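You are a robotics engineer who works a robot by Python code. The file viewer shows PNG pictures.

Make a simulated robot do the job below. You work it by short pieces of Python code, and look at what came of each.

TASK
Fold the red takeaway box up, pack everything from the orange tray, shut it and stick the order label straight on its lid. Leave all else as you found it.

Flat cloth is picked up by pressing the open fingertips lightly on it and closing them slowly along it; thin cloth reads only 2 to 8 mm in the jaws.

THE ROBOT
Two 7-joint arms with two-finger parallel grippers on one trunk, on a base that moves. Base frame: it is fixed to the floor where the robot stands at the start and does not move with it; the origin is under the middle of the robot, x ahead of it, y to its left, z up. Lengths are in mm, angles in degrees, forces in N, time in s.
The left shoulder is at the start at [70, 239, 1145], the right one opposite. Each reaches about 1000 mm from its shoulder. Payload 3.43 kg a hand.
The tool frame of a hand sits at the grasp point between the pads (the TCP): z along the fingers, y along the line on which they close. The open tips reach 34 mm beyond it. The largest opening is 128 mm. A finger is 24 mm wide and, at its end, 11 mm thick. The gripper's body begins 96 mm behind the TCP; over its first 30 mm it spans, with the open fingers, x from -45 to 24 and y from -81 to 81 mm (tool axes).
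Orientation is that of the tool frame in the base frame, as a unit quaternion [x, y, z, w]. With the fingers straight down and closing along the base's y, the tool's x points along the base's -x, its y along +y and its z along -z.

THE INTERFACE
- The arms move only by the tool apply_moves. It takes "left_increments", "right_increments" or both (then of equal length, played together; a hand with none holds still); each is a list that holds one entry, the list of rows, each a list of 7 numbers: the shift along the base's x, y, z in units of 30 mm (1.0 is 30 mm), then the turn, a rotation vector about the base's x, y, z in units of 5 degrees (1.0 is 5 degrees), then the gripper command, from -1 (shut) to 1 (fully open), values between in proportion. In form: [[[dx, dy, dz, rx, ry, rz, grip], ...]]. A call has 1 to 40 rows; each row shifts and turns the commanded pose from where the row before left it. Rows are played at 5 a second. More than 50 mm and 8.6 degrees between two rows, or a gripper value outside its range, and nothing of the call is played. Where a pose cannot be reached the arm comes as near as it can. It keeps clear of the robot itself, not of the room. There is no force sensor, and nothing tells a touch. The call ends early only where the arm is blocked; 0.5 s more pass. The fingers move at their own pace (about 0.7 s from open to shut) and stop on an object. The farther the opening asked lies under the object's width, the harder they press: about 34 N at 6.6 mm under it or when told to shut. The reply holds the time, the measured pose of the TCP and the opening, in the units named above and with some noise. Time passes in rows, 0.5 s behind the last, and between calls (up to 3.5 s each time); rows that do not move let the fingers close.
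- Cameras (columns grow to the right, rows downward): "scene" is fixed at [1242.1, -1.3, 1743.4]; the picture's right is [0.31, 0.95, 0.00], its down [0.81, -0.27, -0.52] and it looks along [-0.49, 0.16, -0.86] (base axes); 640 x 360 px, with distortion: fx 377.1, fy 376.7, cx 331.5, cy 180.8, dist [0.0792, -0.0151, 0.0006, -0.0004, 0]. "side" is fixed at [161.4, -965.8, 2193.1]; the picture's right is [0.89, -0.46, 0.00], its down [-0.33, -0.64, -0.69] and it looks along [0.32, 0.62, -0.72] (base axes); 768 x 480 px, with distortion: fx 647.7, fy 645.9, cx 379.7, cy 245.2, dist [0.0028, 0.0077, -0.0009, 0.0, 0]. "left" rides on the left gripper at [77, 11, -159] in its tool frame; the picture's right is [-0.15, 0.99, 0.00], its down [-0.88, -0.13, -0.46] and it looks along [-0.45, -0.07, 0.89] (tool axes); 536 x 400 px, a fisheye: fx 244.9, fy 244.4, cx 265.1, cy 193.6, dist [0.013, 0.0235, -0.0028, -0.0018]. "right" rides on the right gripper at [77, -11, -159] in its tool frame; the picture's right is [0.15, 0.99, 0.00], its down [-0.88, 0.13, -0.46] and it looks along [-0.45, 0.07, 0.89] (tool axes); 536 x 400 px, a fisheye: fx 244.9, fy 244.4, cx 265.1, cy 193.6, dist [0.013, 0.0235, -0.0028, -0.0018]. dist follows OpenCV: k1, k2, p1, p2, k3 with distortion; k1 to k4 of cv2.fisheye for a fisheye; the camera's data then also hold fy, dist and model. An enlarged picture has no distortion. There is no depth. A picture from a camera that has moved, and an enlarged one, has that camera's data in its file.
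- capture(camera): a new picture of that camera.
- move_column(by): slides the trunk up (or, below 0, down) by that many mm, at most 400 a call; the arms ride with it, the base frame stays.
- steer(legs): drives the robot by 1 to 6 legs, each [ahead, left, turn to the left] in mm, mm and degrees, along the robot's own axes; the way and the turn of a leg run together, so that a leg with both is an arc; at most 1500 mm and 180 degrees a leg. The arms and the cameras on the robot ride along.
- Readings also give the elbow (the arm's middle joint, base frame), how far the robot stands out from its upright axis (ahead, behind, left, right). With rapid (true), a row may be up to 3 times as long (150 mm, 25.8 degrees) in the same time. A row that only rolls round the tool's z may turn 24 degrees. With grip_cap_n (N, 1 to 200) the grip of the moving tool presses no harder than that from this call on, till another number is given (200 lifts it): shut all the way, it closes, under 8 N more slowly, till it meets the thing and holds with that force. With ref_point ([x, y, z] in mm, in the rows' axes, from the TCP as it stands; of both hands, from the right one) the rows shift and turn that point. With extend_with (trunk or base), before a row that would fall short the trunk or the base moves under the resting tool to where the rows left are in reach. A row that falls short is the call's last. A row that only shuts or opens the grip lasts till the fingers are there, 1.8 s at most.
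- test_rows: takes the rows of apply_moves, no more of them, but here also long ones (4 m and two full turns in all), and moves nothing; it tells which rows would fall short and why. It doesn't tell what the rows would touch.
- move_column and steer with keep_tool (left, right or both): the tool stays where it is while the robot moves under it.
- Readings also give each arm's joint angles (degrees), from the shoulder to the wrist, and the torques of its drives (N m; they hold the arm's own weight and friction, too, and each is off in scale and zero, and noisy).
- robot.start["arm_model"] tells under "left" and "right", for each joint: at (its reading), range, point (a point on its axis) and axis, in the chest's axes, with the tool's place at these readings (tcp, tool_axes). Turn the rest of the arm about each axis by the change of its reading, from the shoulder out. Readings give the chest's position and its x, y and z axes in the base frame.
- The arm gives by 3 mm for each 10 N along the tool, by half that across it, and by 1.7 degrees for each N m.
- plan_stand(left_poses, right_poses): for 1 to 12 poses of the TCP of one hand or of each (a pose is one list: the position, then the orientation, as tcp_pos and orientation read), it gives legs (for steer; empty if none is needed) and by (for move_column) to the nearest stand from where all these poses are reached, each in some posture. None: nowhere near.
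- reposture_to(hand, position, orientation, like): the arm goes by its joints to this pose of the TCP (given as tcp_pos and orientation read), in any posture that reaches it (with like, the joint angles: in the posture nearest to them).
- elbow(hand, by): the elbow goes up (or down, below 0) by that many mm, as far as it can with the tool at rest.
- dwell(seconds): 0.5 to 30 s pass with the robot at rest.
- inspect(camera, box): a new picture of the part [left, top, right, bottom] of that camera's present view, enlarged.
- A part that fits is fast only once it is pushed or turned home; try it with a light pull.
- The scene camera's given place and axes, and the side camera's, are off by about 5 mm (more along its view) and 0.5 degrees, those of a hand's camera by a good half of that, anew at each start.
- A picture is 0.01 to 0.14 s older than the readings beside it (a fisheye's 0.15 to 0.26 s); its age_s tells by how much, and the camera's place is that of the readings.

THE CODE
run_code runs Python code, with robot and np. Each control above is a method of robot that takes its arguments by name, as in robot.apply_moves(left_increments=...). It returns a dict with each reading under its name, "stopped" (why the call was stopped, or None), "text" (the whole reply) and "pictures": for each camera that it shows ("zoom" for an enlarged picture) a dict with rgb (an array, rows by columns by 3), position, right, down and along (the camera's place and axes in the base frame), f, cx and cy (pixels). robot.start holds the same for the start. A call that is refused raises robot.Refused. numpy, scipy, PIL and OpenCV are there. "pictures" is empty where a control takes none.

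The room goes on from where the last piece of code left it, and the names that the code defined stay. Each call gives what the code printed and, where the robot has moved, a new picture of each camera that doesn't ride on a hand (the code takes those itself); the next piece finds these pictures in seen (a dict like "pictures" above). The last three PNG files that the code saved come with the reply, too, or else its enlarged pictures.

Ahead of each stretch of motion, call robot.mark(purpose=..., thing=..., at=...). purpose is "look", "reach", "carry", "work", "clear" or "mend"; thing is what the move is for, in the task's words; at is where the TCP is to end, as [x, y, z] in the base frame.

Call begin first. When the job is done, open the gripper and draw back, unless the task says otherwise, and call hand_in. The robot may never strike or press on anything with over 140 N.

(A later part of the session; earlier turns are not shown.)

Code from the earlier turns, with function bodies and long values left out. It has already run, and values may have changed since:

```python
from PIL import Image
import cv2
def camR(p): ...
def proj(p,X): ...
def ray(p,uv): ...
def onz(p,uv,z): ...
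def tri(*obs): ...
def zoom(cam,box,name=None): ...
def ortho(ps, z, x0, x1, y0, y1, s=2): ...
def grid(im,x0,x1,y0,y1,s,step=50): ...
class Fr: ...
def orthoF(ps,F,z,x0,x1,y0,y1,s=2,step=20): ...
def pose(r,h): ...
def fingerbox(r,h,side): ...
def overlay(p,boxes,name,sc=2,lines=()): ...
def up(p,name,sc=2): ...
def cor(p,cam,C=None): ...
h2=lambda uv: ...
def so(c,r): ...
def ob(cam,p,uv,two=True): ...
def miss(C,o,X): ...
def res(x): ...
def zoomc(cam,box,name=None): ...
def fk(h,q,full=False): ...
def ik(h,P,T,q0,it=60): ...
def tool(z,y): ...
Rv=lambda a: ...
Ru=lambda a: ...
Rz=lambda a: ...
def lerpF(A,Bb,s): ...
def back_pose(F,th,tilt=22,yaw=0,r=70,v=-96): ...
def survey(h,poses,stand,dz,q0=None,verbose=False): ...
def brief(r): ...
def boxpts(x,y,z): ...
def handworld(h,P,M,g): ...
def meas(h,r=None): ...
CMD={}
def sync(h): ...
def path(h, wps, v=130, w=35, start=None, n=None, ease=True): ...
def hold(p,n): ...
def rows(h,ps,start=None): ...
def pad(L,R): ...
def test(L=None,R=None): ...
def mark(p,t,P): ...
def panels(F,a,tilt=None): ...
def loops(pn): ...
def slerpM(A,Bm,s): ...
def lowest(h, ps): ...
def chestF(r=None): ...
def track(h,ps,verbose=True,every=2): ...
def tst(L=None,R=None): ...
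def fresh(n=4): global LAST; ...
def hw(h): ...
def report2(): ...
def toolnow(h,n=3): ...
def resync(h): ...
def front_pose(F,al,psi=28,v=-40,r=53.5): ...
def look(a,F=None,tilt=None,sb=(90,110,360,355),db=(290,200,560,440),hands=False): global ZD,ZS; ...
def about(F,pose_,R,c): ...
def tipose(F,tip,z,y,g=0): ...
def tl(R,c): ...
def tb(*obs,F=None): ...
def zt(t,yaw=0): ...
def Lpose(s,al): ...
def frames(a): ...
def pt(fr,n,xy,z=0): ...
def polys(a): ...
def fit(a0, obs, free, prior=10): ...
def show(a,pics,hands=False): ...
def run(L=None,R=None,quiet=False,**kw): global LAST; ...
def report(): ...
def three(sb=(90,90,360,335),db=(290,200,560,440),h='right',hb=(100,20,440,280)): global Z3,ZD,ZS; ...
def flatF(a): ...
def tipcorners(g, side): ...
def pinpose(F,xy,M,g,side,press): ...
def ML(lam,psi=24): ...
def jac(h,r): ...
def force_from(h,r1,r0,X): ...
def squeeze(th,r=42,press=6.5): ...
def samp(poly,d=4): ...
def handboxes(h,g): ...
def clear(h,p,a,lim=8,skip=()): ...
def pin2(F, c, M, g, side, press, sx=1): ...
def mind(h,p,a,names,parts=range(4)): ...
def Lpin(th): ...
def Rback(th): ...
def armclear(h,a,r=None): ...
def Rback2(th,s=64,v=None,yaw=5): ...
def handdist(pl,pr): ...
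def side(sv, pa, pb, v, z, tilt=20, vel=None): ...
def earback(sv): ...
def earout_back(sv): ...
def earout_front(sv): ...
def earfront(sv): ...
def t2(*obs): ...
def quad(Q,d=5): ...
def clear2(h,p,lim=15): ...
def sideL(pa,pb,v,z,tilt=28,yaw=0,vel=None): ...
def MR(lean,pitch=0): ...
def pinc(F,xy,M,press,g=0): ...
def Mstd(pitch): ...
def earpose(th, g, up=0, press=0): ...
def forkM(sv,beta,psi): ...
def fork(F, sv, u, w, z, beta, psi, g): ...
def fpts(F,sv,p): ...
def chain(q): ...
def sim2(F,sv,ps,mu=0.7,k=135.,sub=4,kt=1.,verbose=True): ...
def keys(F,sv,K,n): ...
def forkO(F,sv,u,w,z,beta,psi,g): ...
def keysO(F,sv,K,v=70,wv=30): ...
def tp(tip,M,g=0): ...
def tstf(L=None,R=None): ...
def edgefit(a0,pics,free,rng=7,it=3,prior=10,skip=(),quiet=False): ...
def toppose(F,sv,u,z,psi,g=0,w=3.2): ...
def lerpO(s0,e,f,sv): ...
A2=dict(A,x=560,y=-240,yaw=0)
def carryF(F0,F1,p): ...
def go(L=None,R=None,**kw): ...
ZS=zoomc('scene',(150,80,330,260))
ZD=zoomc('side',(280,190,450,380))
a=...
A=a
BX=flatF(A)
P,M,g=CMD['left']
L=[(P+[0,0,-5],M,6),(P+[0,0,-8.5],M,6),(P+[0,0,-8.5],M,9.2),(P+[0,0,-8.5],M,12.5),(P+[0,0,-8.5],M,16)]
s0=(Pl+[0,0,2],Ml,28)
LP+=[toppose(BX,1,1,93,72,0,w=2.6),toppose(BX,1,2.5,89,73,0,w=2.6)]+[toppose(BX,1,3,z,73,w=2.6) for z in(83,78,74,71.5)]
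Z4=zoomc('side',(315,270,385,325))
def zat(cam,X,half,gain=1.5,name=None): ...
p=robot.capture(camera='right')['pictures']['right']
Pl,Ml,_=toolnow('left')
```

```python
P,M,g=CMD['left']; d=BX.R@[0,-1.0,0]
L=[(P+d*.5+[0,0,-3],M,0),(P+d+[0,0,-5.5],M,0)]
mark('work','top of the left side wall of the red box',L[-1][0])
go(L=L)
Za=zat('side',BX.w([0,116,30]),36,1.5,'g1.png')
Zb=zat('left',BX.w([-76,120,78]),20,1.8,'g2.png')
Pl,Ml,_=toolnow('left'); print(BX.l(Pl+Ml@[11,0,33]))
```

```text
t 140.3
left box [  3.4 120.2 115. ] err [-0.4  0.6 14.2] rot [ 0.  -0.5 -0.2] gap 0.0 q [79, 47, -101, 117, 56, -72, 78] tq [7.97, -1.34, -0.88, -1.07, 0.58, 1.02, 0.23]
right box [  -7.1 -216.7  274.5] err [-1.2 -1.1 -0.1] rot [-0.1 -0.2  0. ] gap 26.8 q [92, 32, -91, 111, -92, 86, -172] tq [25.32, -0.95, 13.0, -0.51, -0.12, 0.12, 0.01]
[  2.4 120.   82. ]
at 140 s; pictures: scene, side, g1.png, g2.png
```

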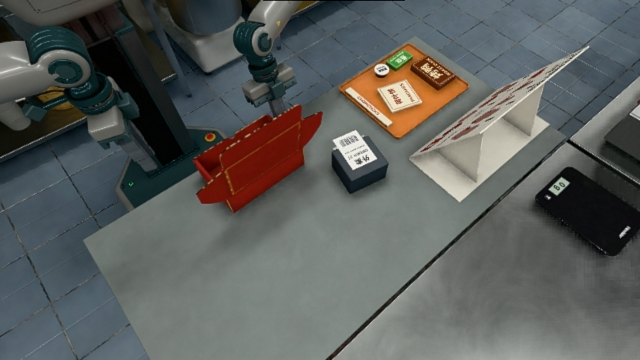

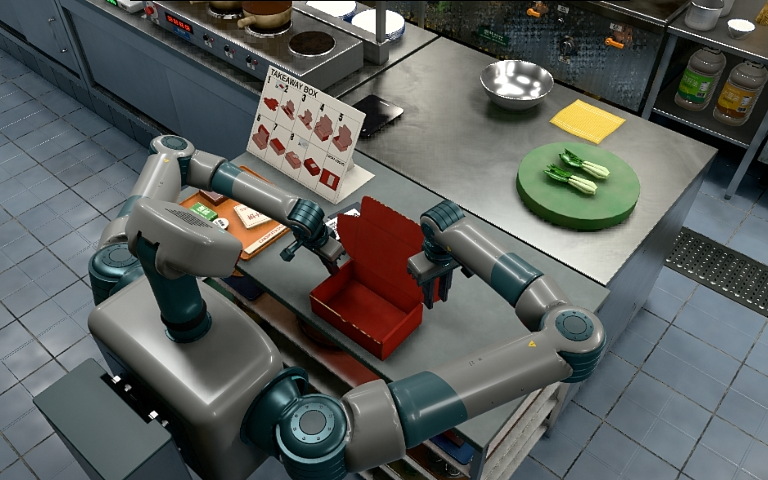

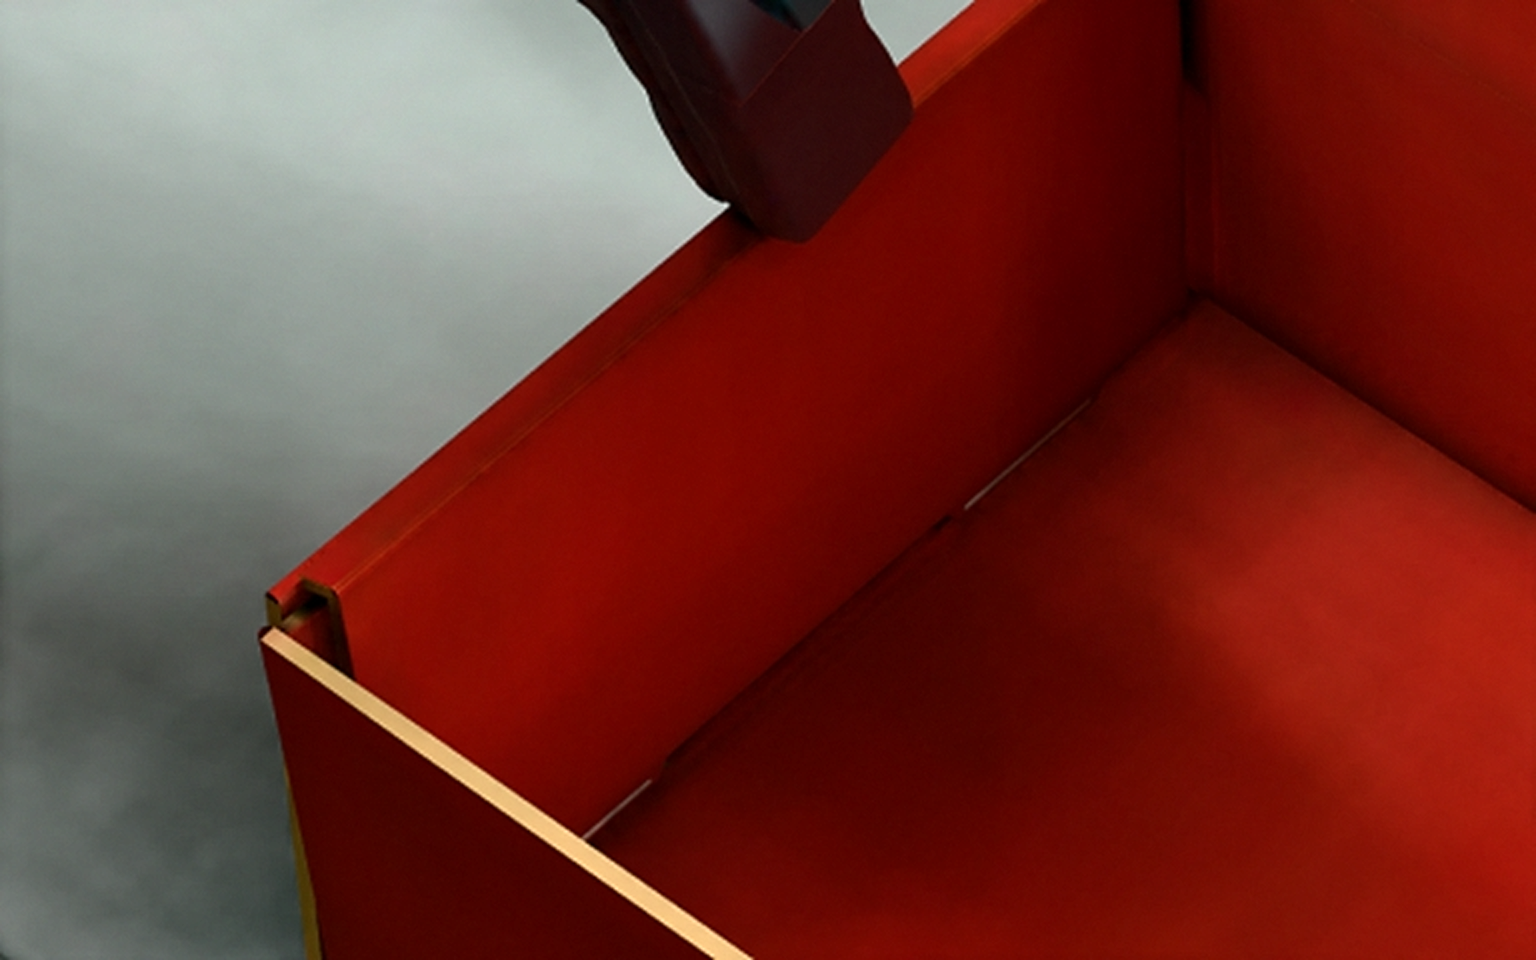

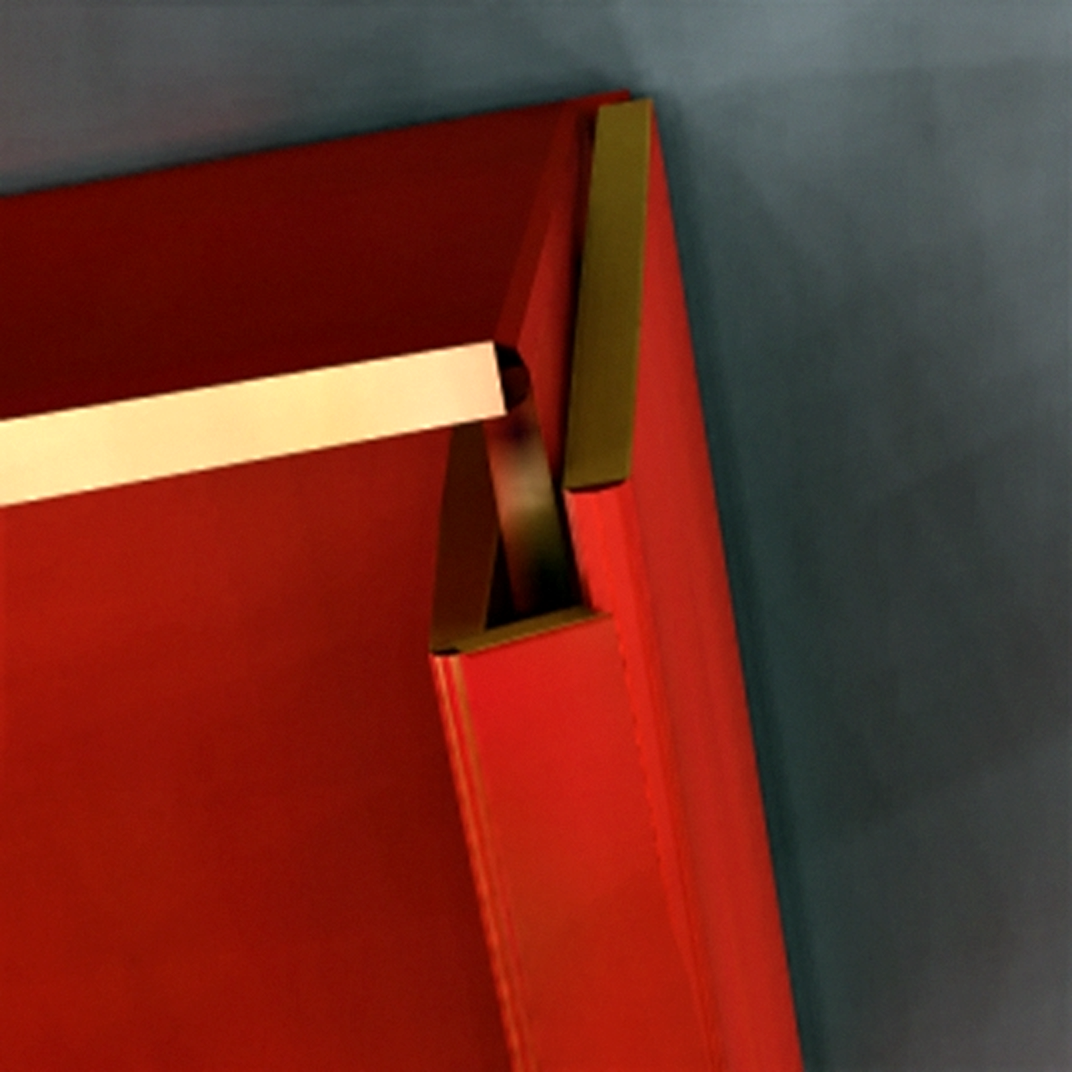

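```python
P,M,g=CMD['left']; off=np.array([0,0,0.])
L=[(P+[0,0,12],M,0),(P+[0,0,21],M,29)]
s0=L[-1]
L+=path('left',[toppose(BX,1,0,70,71,29),toppose(BX,1,-2,30,68,29),toppose(BX,1,-3,16,67,26,w=3.4)],v=120,start=s0,ease=False)
pz=lambda z,g:toppose(BX,1,-3,z,67,g,w=3.6)
L+=[pz(15,12),pz(15,0),pz(15,0),pz(15,0)]
print([clear('left',p,A,4,skip=('oL','sL','iL','FL','BL')) for p in L],[round(mind('left',p,A,['oL','sL','iL']),1) for p in L])
mark('mend','left inner wall of the red box',L[-1][0])
go(L=L)
Za=zat('side',BX.w([0,116,30]),45,1.5,'g1.png')
Zb=zat('left',BX.w([-76,120,78]),45,1.8,'g2.png')
```

```text
['', '', '', '', '', '', '', '', ''] [np.float64(-3.5), np.float64(11.8), np.float64(9.9), np.float64(9.9), np.float64(8.2), np.float64(1.0), np.float64(-5.0), np.float64(-5.0), np.float64(-5.0)]
STOP stopped in row 6 (left hand): the arm was blocked; the commanded pose is now the measured one time_s: 141.8
left_tcp_pos: [572.4, 100.6, 938.6]
left_orientation: [-0.195, 0.96, 0.026, 0.202]
left_finger_gap: 24.2
left_joint angles: [76.0, 49.4, -99.9, 120.9, 47.6, -70.9, 81.4]
left_joint torques: [16.87, 2.18, 4.22, 1.51, 0.33, 0.9, 0.15]
left_elbow: [250.6, 307.8, 1238.4]
right_tcp_pos: [690.8, -211.9, 1093.5]
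right_orientation: [0.726, -0.686, -0.007, -0.04]
right_finger_gap: 26.8
right_joint angles: [92.3, 31.7, -91.0, 110.6, -91.7, 86.2, -172.0]
right_joint torques: [25.83, -0.58, 13.37, -0.05, -0.01, 0.2, 0.09]
right_elbow: [707.7, -566.4, 1334.0]
left joints allow a turn about the tool's z of: [280.0, -180.0]
trunk travel left (down, up): [-802.0, 138.0]
robot x, y, heading: [121.4, -331.3, 22.4]
stands out: [633.0, 299.0, 618.0, 503.0]
chest position: [129.4, -331.1, 1318.9]
chest axes: [[0.925, 0.3799, -0.0041], [-0.3799, 0.925, -0.0001], [0.0037, 0.0016, 1.0]]
stopped in row 6 (left hand): the arm was blocked; the commanded pose is now the measured one
left box [  7.6 118.1 116.2] err [13.4 -1.5 66.5] rot [-1.7 -0.4 -0.1] gap 24.2 q [76, 49, -100, 121, 48, -71, 81] tq [16.87, 2.18, 4.22, 1.51, 0.33, 0.9, 0.15]
right box [  -4.  -215.9  271.1] err [ 1.9 -0.4 -3.5] rot [-0.   0.  -0.1] gap 26.8 q [92, 32, -91, 111, -92, 86, -172] tq [25.83, -0.58, 13.37, -0.05, -0.01, 0.2, 0.09]
Traceback (most recent call last):
  File "code99", line 9, in <module>
    go(L=L)
    ~~^^^^^
  File "code95", line 5, in go
    run(L,R,**kw)
    ~~~^^^^^^^^^^
  File "code34", line 15, in run
    print('STOP',LAST['stopped'],LAST['text']); report(); raise RuntimeError('stopped')
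                                                          ^^^^^^^^^^^^^^^^^^^^^^^^^^^^^
RuntimeError: stopped
at 142 s; pictures: scene, side
```

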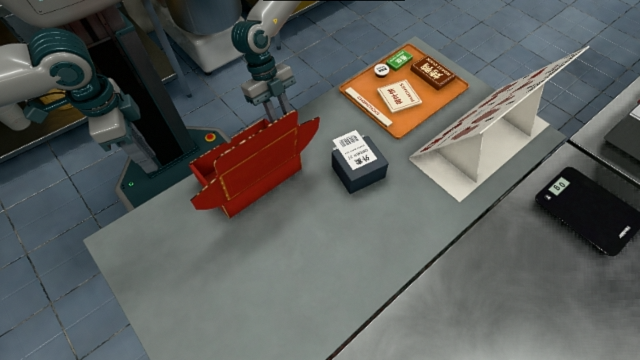

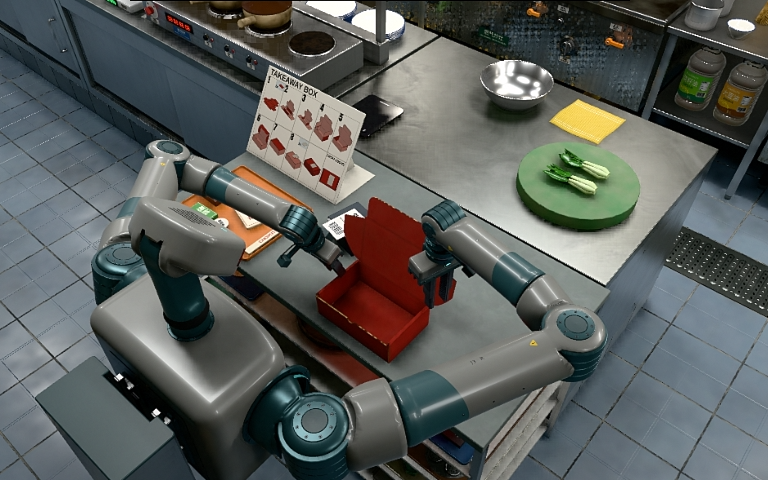

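```python
resync('left'); CMD['left']=CMD['left'][:2]+(24.2,); resync('right')
ZS=zoomc('scene',(150,80,330,260)); ZD=zoomc('side',(280,190,460,380))
a=dict(A,y=A['y']-13,x=A['x']+2)
a=edgefit(a,[ZS,ZD],['x','y','yaw','lid'],rng=16,skip=('F','FR','iR','sR','FL','iL'))
a=edgefit(a,[ZS,ZD],['x','y','yaw','B','lid','lidL','lidR','tuck'],rng=7,skip=('F','FR','iR','sR','FL','iL'))
Fb=flatF(a)
overlay(ZD,[],'g3.png',lines=loops(polys(a)))
Za=zat('side',Fb.w([0,116,30]),45,1.5,'g1.png')
Zb=zat('left',Fb.w([-30,120,78]),90,1.5,'g2.png')
Pl,Ml,g=toolnow('left'); print(Fb.l(Pl+Ml@[11,-g/2,33]),Fb.l(Pl+Ml@[11,g/2,33]))
```

```text
{'x': 569.3, 'y': -256.2, 'yaw': 0.1, 'lid': -8.3} n 455 median miss 0.67
{'x': 569.3, 'y': -256.2, 'yaw': 0.1, 'B': 89.3, 'lid': -8.6, 'lidL': 0.1, 'lidR': 0.2, 'tuck': -0.9} n 461 median miss 0.71
[  2.1 123.1  82.3] [  2.  147.3  81.6]
at 142 s; pictures: g3.png, g1.png, g2.png
```

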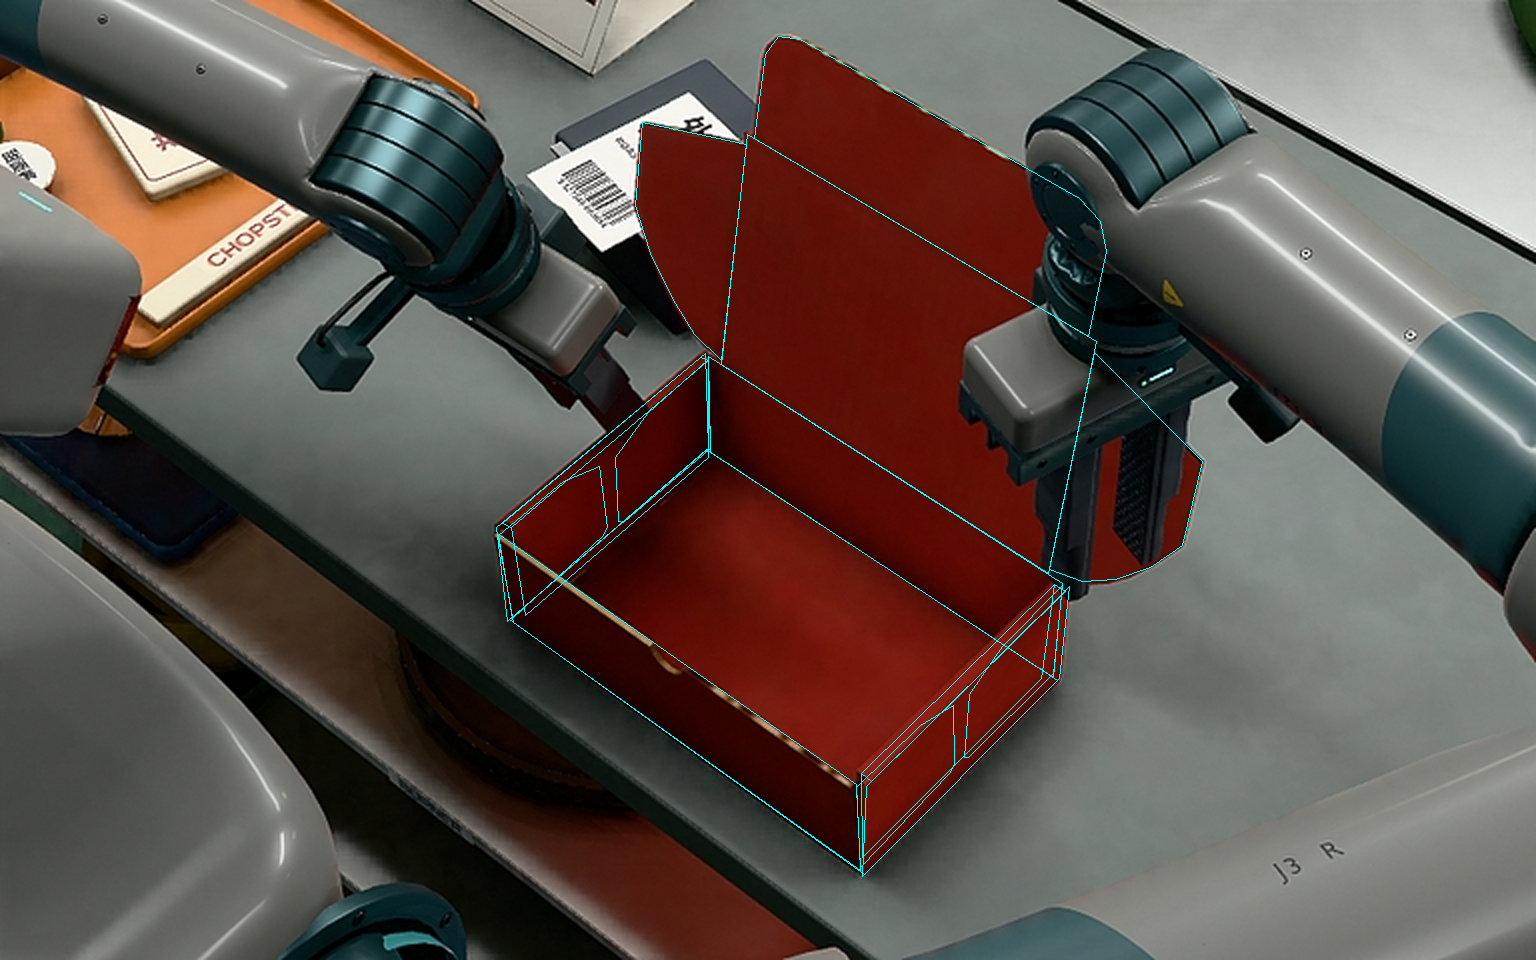

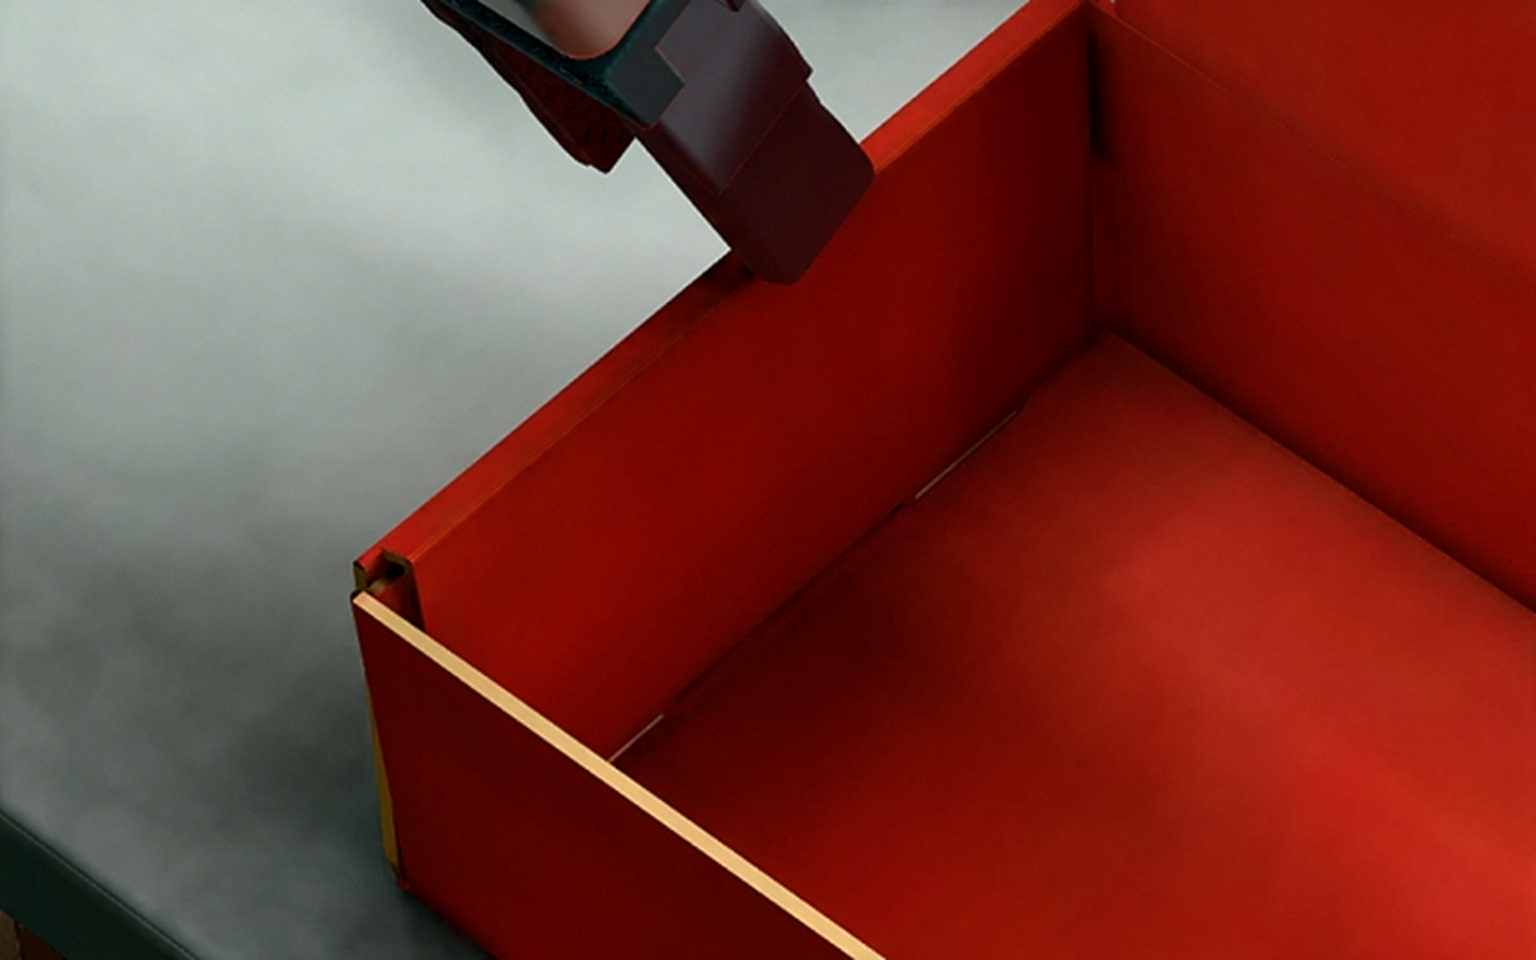

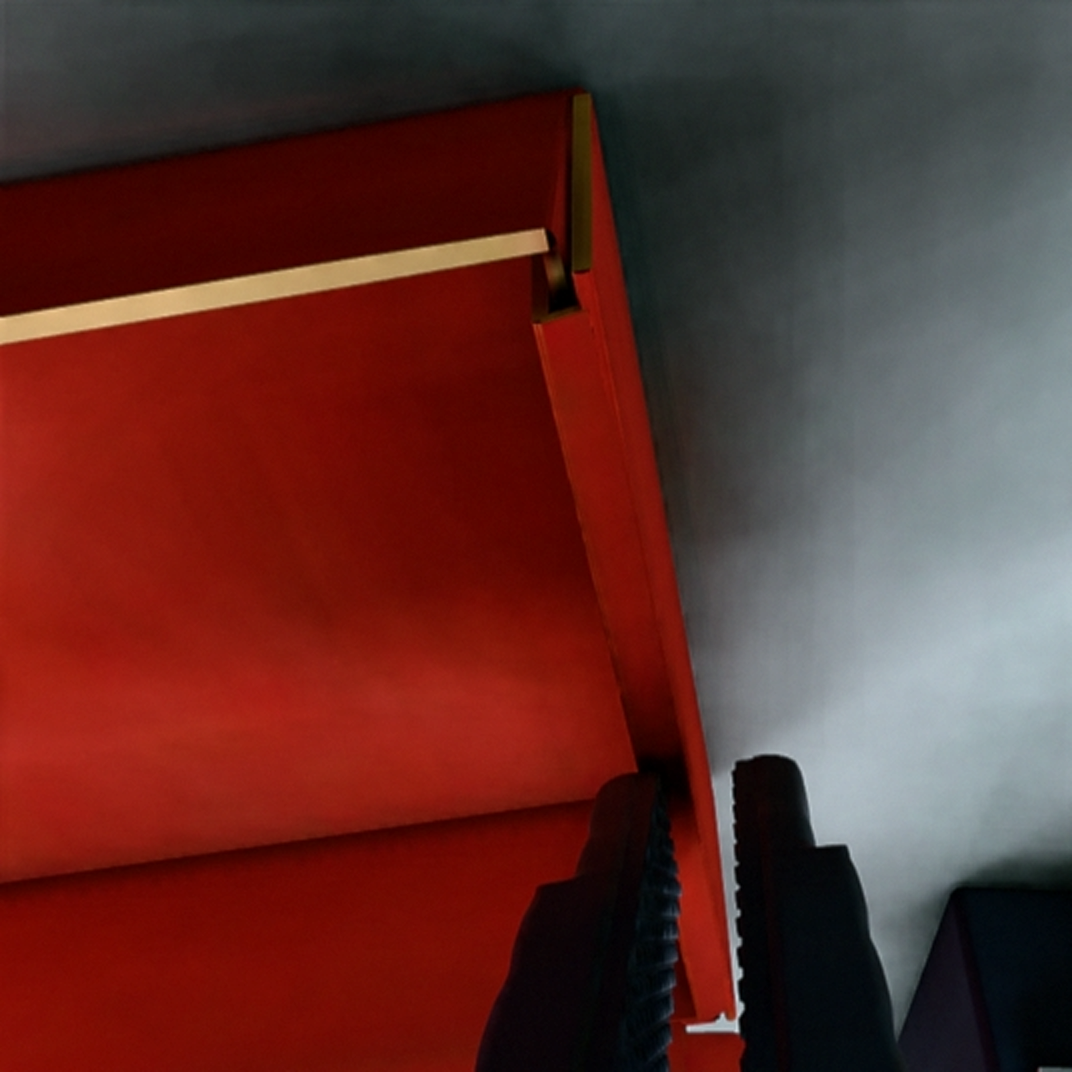

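```python
A=a; BX=flatF(A)
P,M,g=CMD['left']; s0=(P+[0,0,9],M,24.2)
L=[s0,(P+[0,0,13],M,24.2),toppose(BX,1,0,95,68,28,w=-4),toppose(BX,1,-1,92,68,30,w=3.2),toppose(BX,1,-1,86,68,30,w=3.2)]
mark('mend','left inner wall of the red box',L[-1][0])
go(L=L)
robot.capture(camera='left')
Zb=zat('left',BX.w([-30,120,78]),90,1.5); overlay(Zb,[],'g1.png',lines=loops({k:v for k,v in polys(A).items() if k in('oL','sL','iL','F')}))
```

```text
t 143.7
left box [ -4.6 118.5 114.4] err [-1.4 -1.5 -6.3] rot [1.  0.1 0. ] gap 29.6 q [76, 46, -100, 120, 49, -75, 82] tq [24.08, 1.93, 8.43, 2.23, -0.28, -0.01, 0.09]
right box [ -11.6 -198.7  273.5] err [-2.2  0.3  0.8] rot [ 0.1 -0.2 -0.1] gap 26.8 q [92, 32, -91, 111, -92, 86, -172] tq [25.26, -0.5, 13.32, -0.46, -0.05, 0.13, 0.02]
at 144 s; pictures: scene, side, g1.png
```

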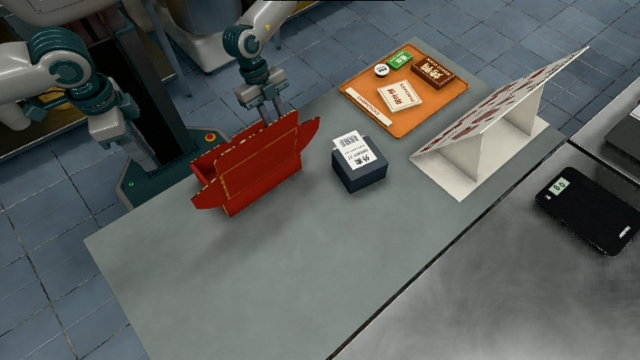

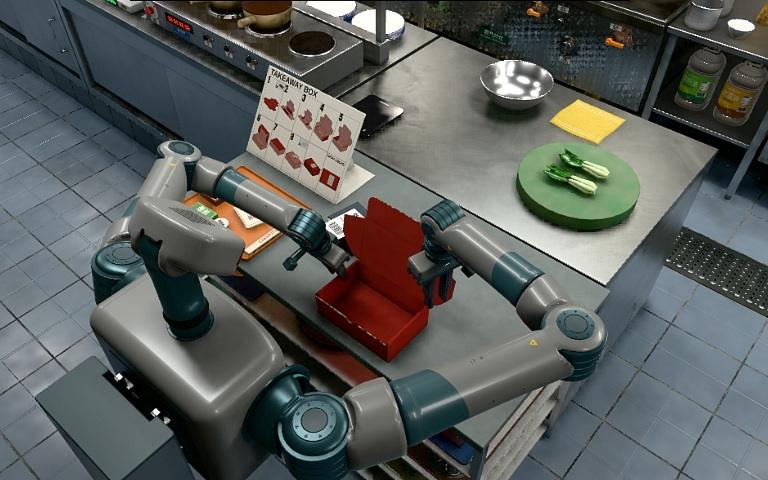

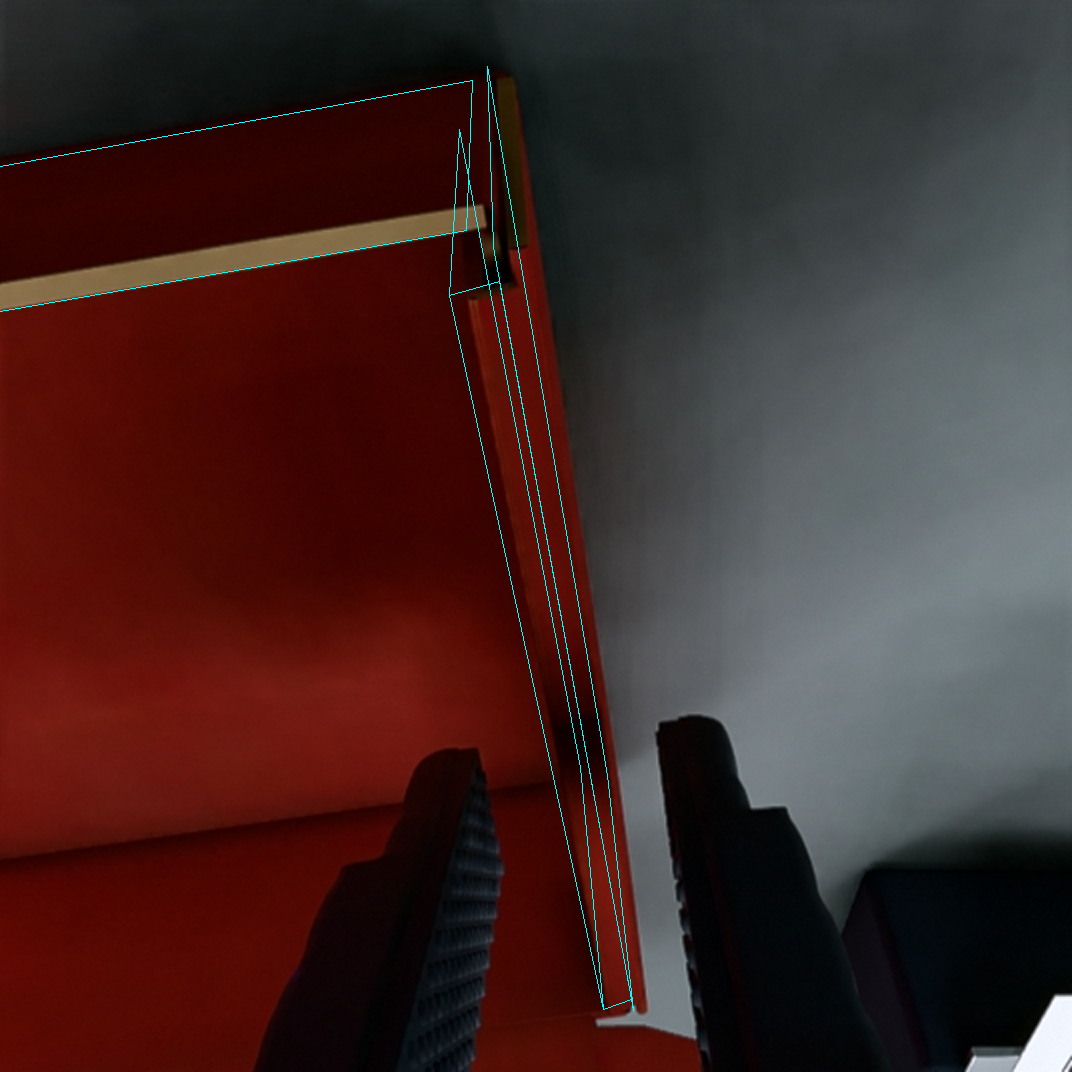

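```python
resync('left'); CMD['left']=CMD['left'][:2]+(30,)
Pl,Ml,_=CMD['left']; print(BX.l(Pl+Ml@[11,0,33]))
pz=lambda z,g:toppose(BX,1,-3,z,67,g,w=2.9)
L=path('left',[pz(45,30),pz(17,28)],v=100,ease=False)+[pz(15,16),pz(15,0),pz(15,0),pz(15,0)]
mark('mend','left inner wall of the red box',L[-1][0])
go(L=L)
Za=zat('side',BX.w([0,116,30]),45,1.5,'g1.png')
Zb=zat('left',BX.w([-76,120,78]),45,1.8,'g2.png')
```

```text
[ -3.2 120.4  80.5]
t 146.0
left box [ -5.6 119.3  49.8] err [ 0.1 -1.   0.1] rot [-0.1  0.1  0.1] gap 8.6 q [69, 45, -102, 116, 40, -69, 84] tq [23.32, 2.58, 7.97, 2.7, -0.21, 0.15, 0.14]
right box [ -11.6 -198.6  273.3] err [-2.2  0.4  0.6] rot [ 0.1 -0.2 -0.1] gap 26.8 q [92, 32, -91, 111, -92, 86, -172] tq [25.85, -0.69, 13.23, -0.09, -0.06, 0.07, 0.06]
at 146 s; pictures: scene, side, g1.png, g2.png
```

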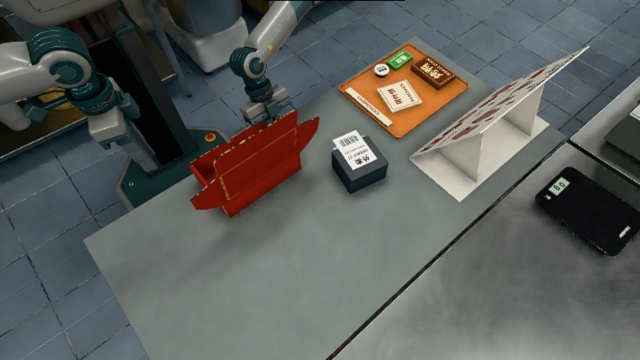

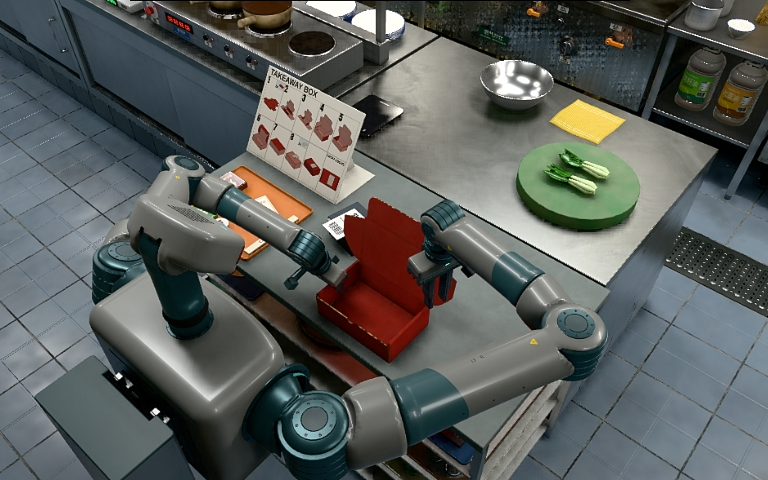

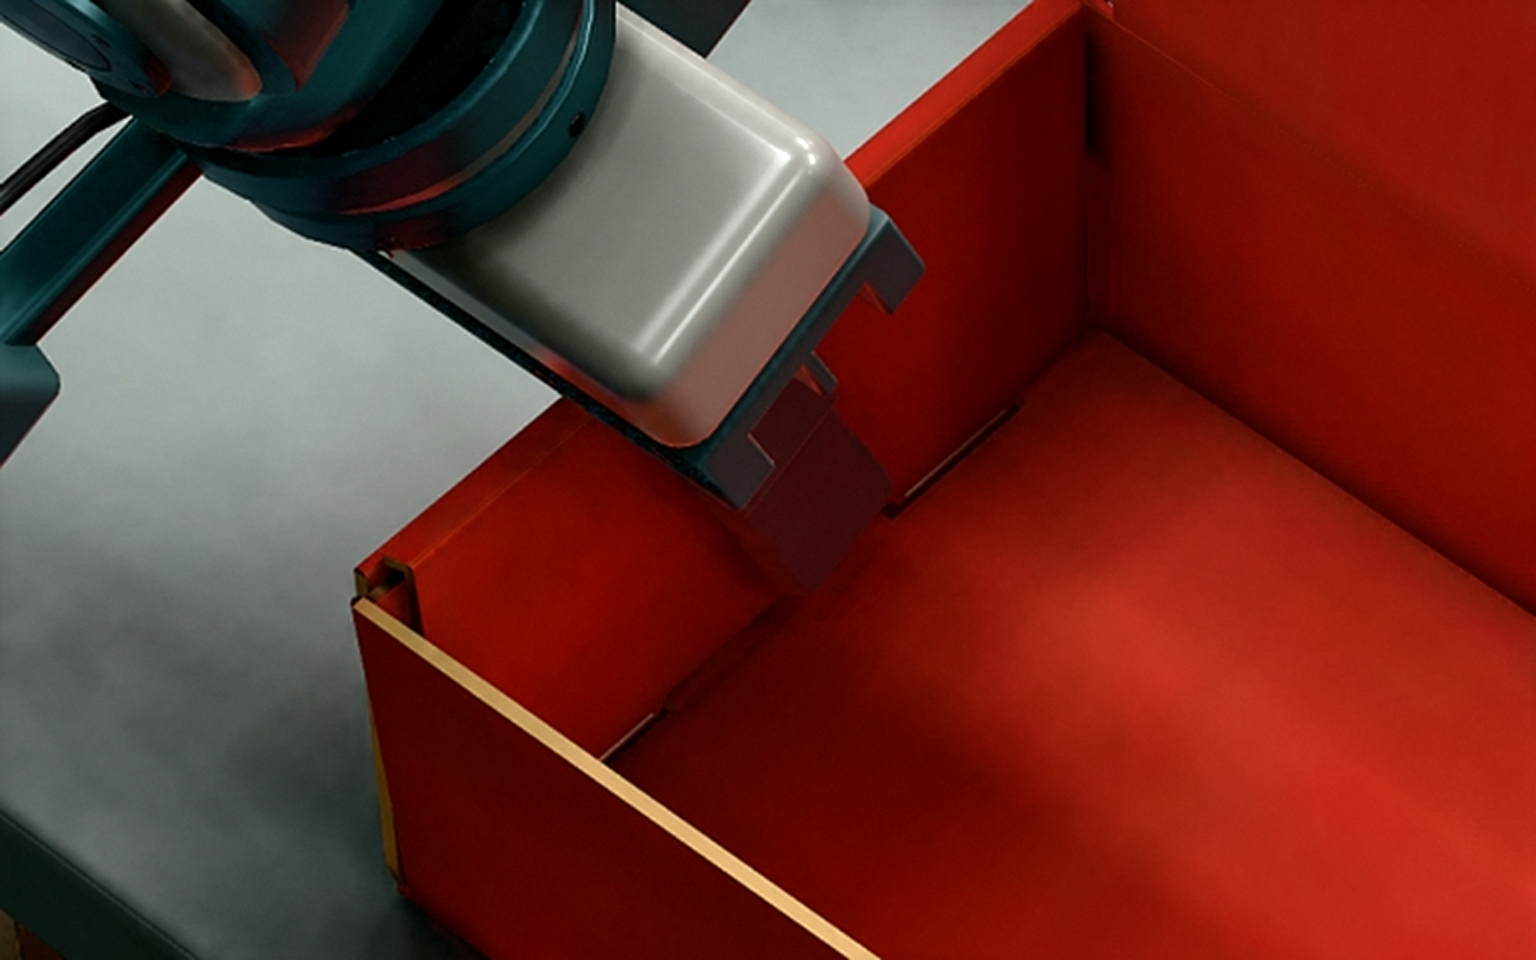

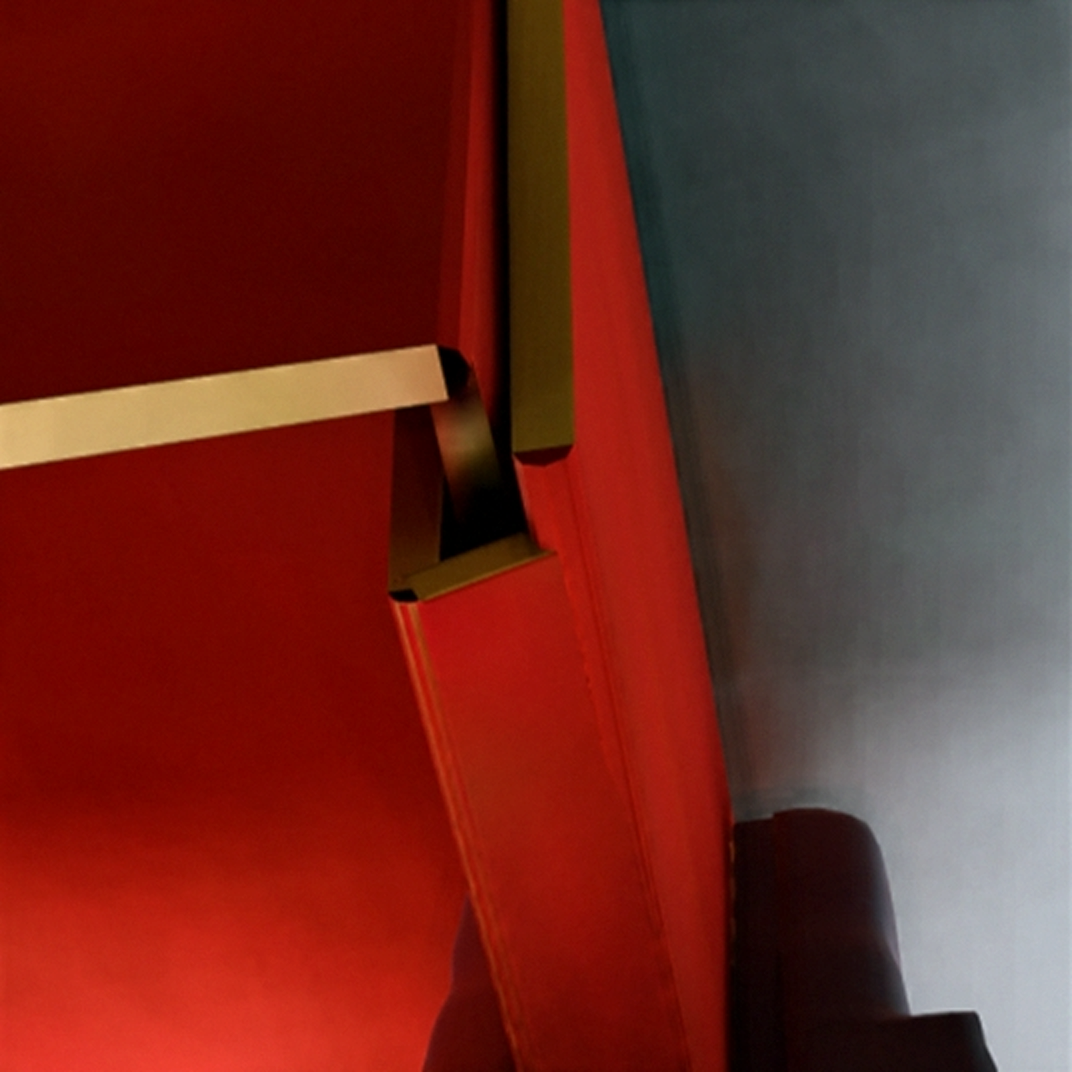

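```python
P,M,g=CMD['left']
L=[(P+[0,0,-z],M,0) for z in(3,6,9,11.5,11.5)]
mark('work','left inner wall of the red box',L[-1][0])
go(L=L,grip_cap_n=8)
Za=zat('side',BX.w([0,116,30]),45,1.5,'g1.png')
Zb=zat('left',BX.w([-76,120,78]),45,1.8,'g2.png')
```

```text
t 147.2
left box [ -4.9 118.2  44.6] err [ 0.8 -2.1  6.4] rot [-0.2 -0.1 -0. ] gap 9.8 q [69, 45, -102, 115, 40, -69, 84] tq [15.92, 4.95, 3.26, 0.06, 0.43, -0.11, 0.13]
right box [ -13.  -199.4  273.6] err [-3.5 -0.3  0.9] rot [ 0.1 -0.2 -0.2] gap 26.8 q [92, 32, -91, 111, -92, 86, -172] tq [25.36, -1.55, 13.12, -0.47, -0.03, 0.18, 0.05]
at 147 s; pictures: scene, side, g1.png, g2.png
```

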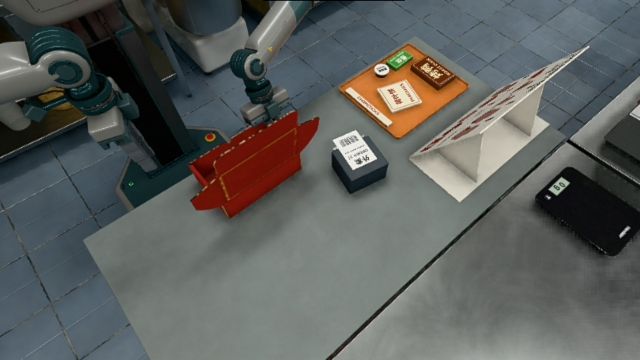

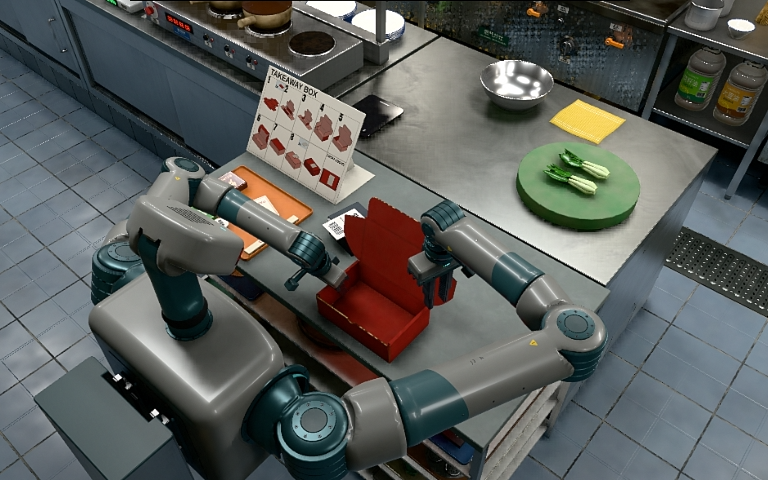

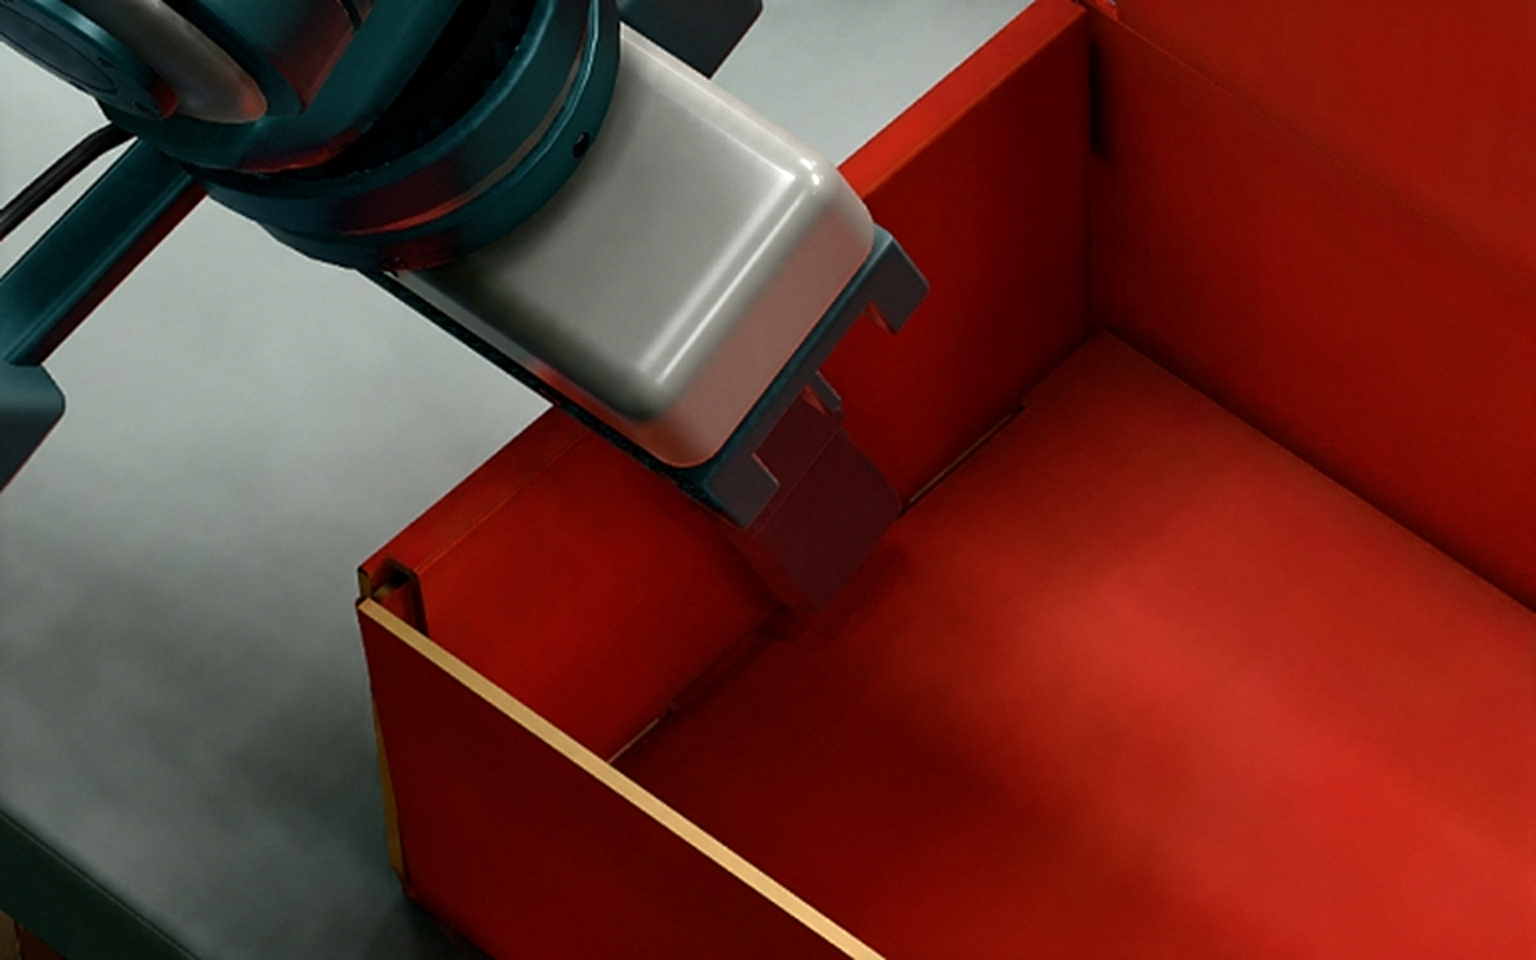

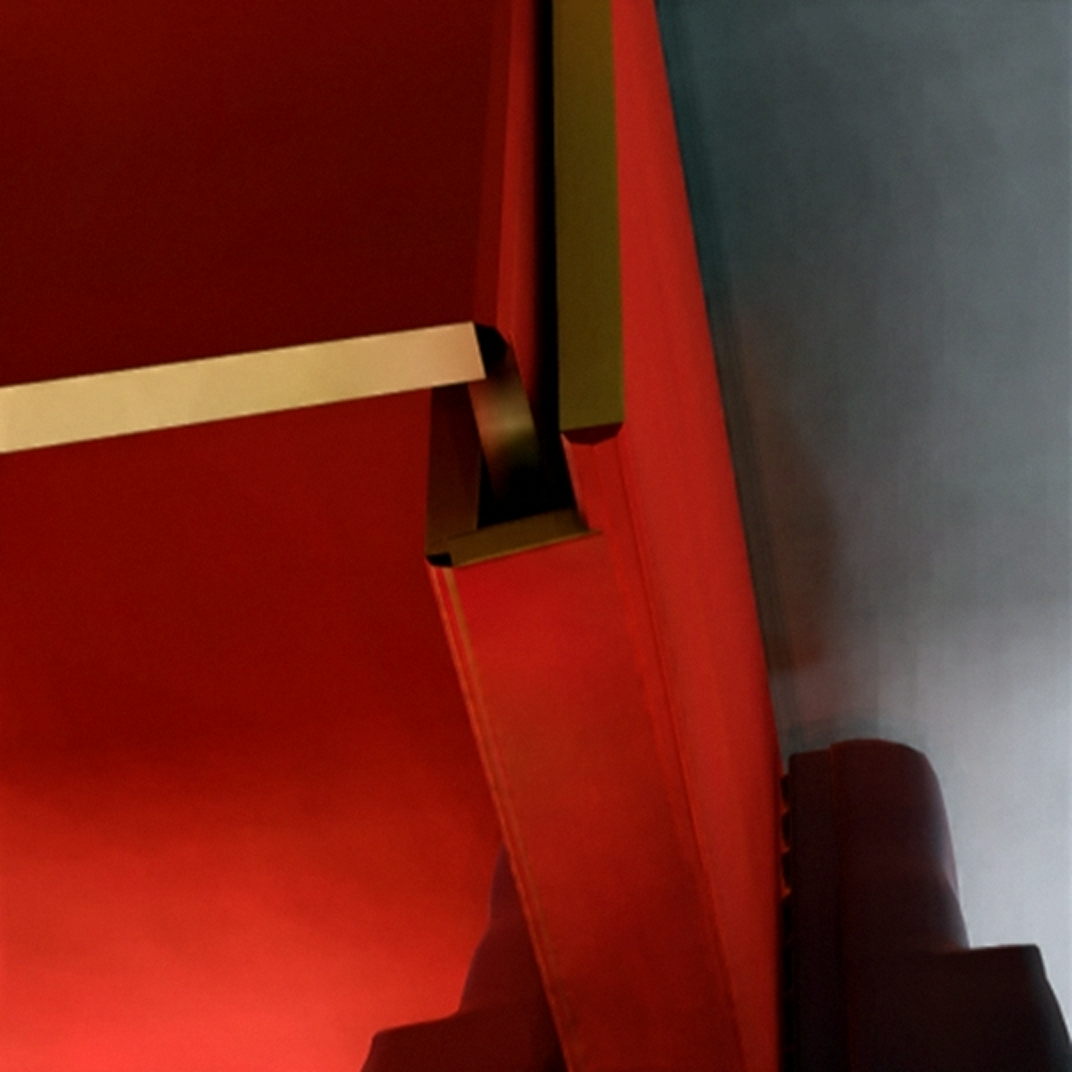

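```python
tp_=lambda u,z,psi,g:toppose(BX,1,u,z,psi,g,w=3.4)
LP=[tp_(-3,10,67,22),tp_(-3,13,67,30)]
LP+=path('left',[tp_(-1,60,69,30),tp_(1,92,72,30)],v=130,ease=False,start=LP[-1])
LP+=[tp_(2,95,73,30),tp_(2.5,95,73,0),tp_(3,91,73,0)]+[tp_(3,z,73,0) for z in(84,78,73.5,70.5,70.5)]
mark('work','top of the left side wall of the red box',LP[-1][0])
go(L=LP,grip_cap_n=200)
Za=zat('side',BX.w([0,116,30]),45,1.5,'g1.png')
Zb=zat('left',BX.w([-76,120,78]),30,1.8,'g2.png')
Pl,Ml,_=toolnow('left'); print(BX.l(Pl+Ml@[11,0,33]))
```

```text
t 150.7
left box [  5.3 117.3 114.4] err [ 1.4 -2.5  9.1] rot [-0.1 -0.3  0. ] gap 0.0 q [77, 45, -99, 115, 56, -73, 78] tq [13.96, 1.23, 2.5, -0.34, 0.47, 0.22, 0.01]
right box [ -12.2 -199.9  274.2] err [-2.8 -0.9  1.5] rot [ 0.1 -0.2 -0.2] gap 26.8 q [92, 32, -91, 111, -92, 86, -172] tq [25.15, -1.45, 12.69, -0.45, -0.03, 0.1, -0.02]
[  4.  118.6  79.6]
at 151 s; pictures: scene, side, g1.png, g2.png
```

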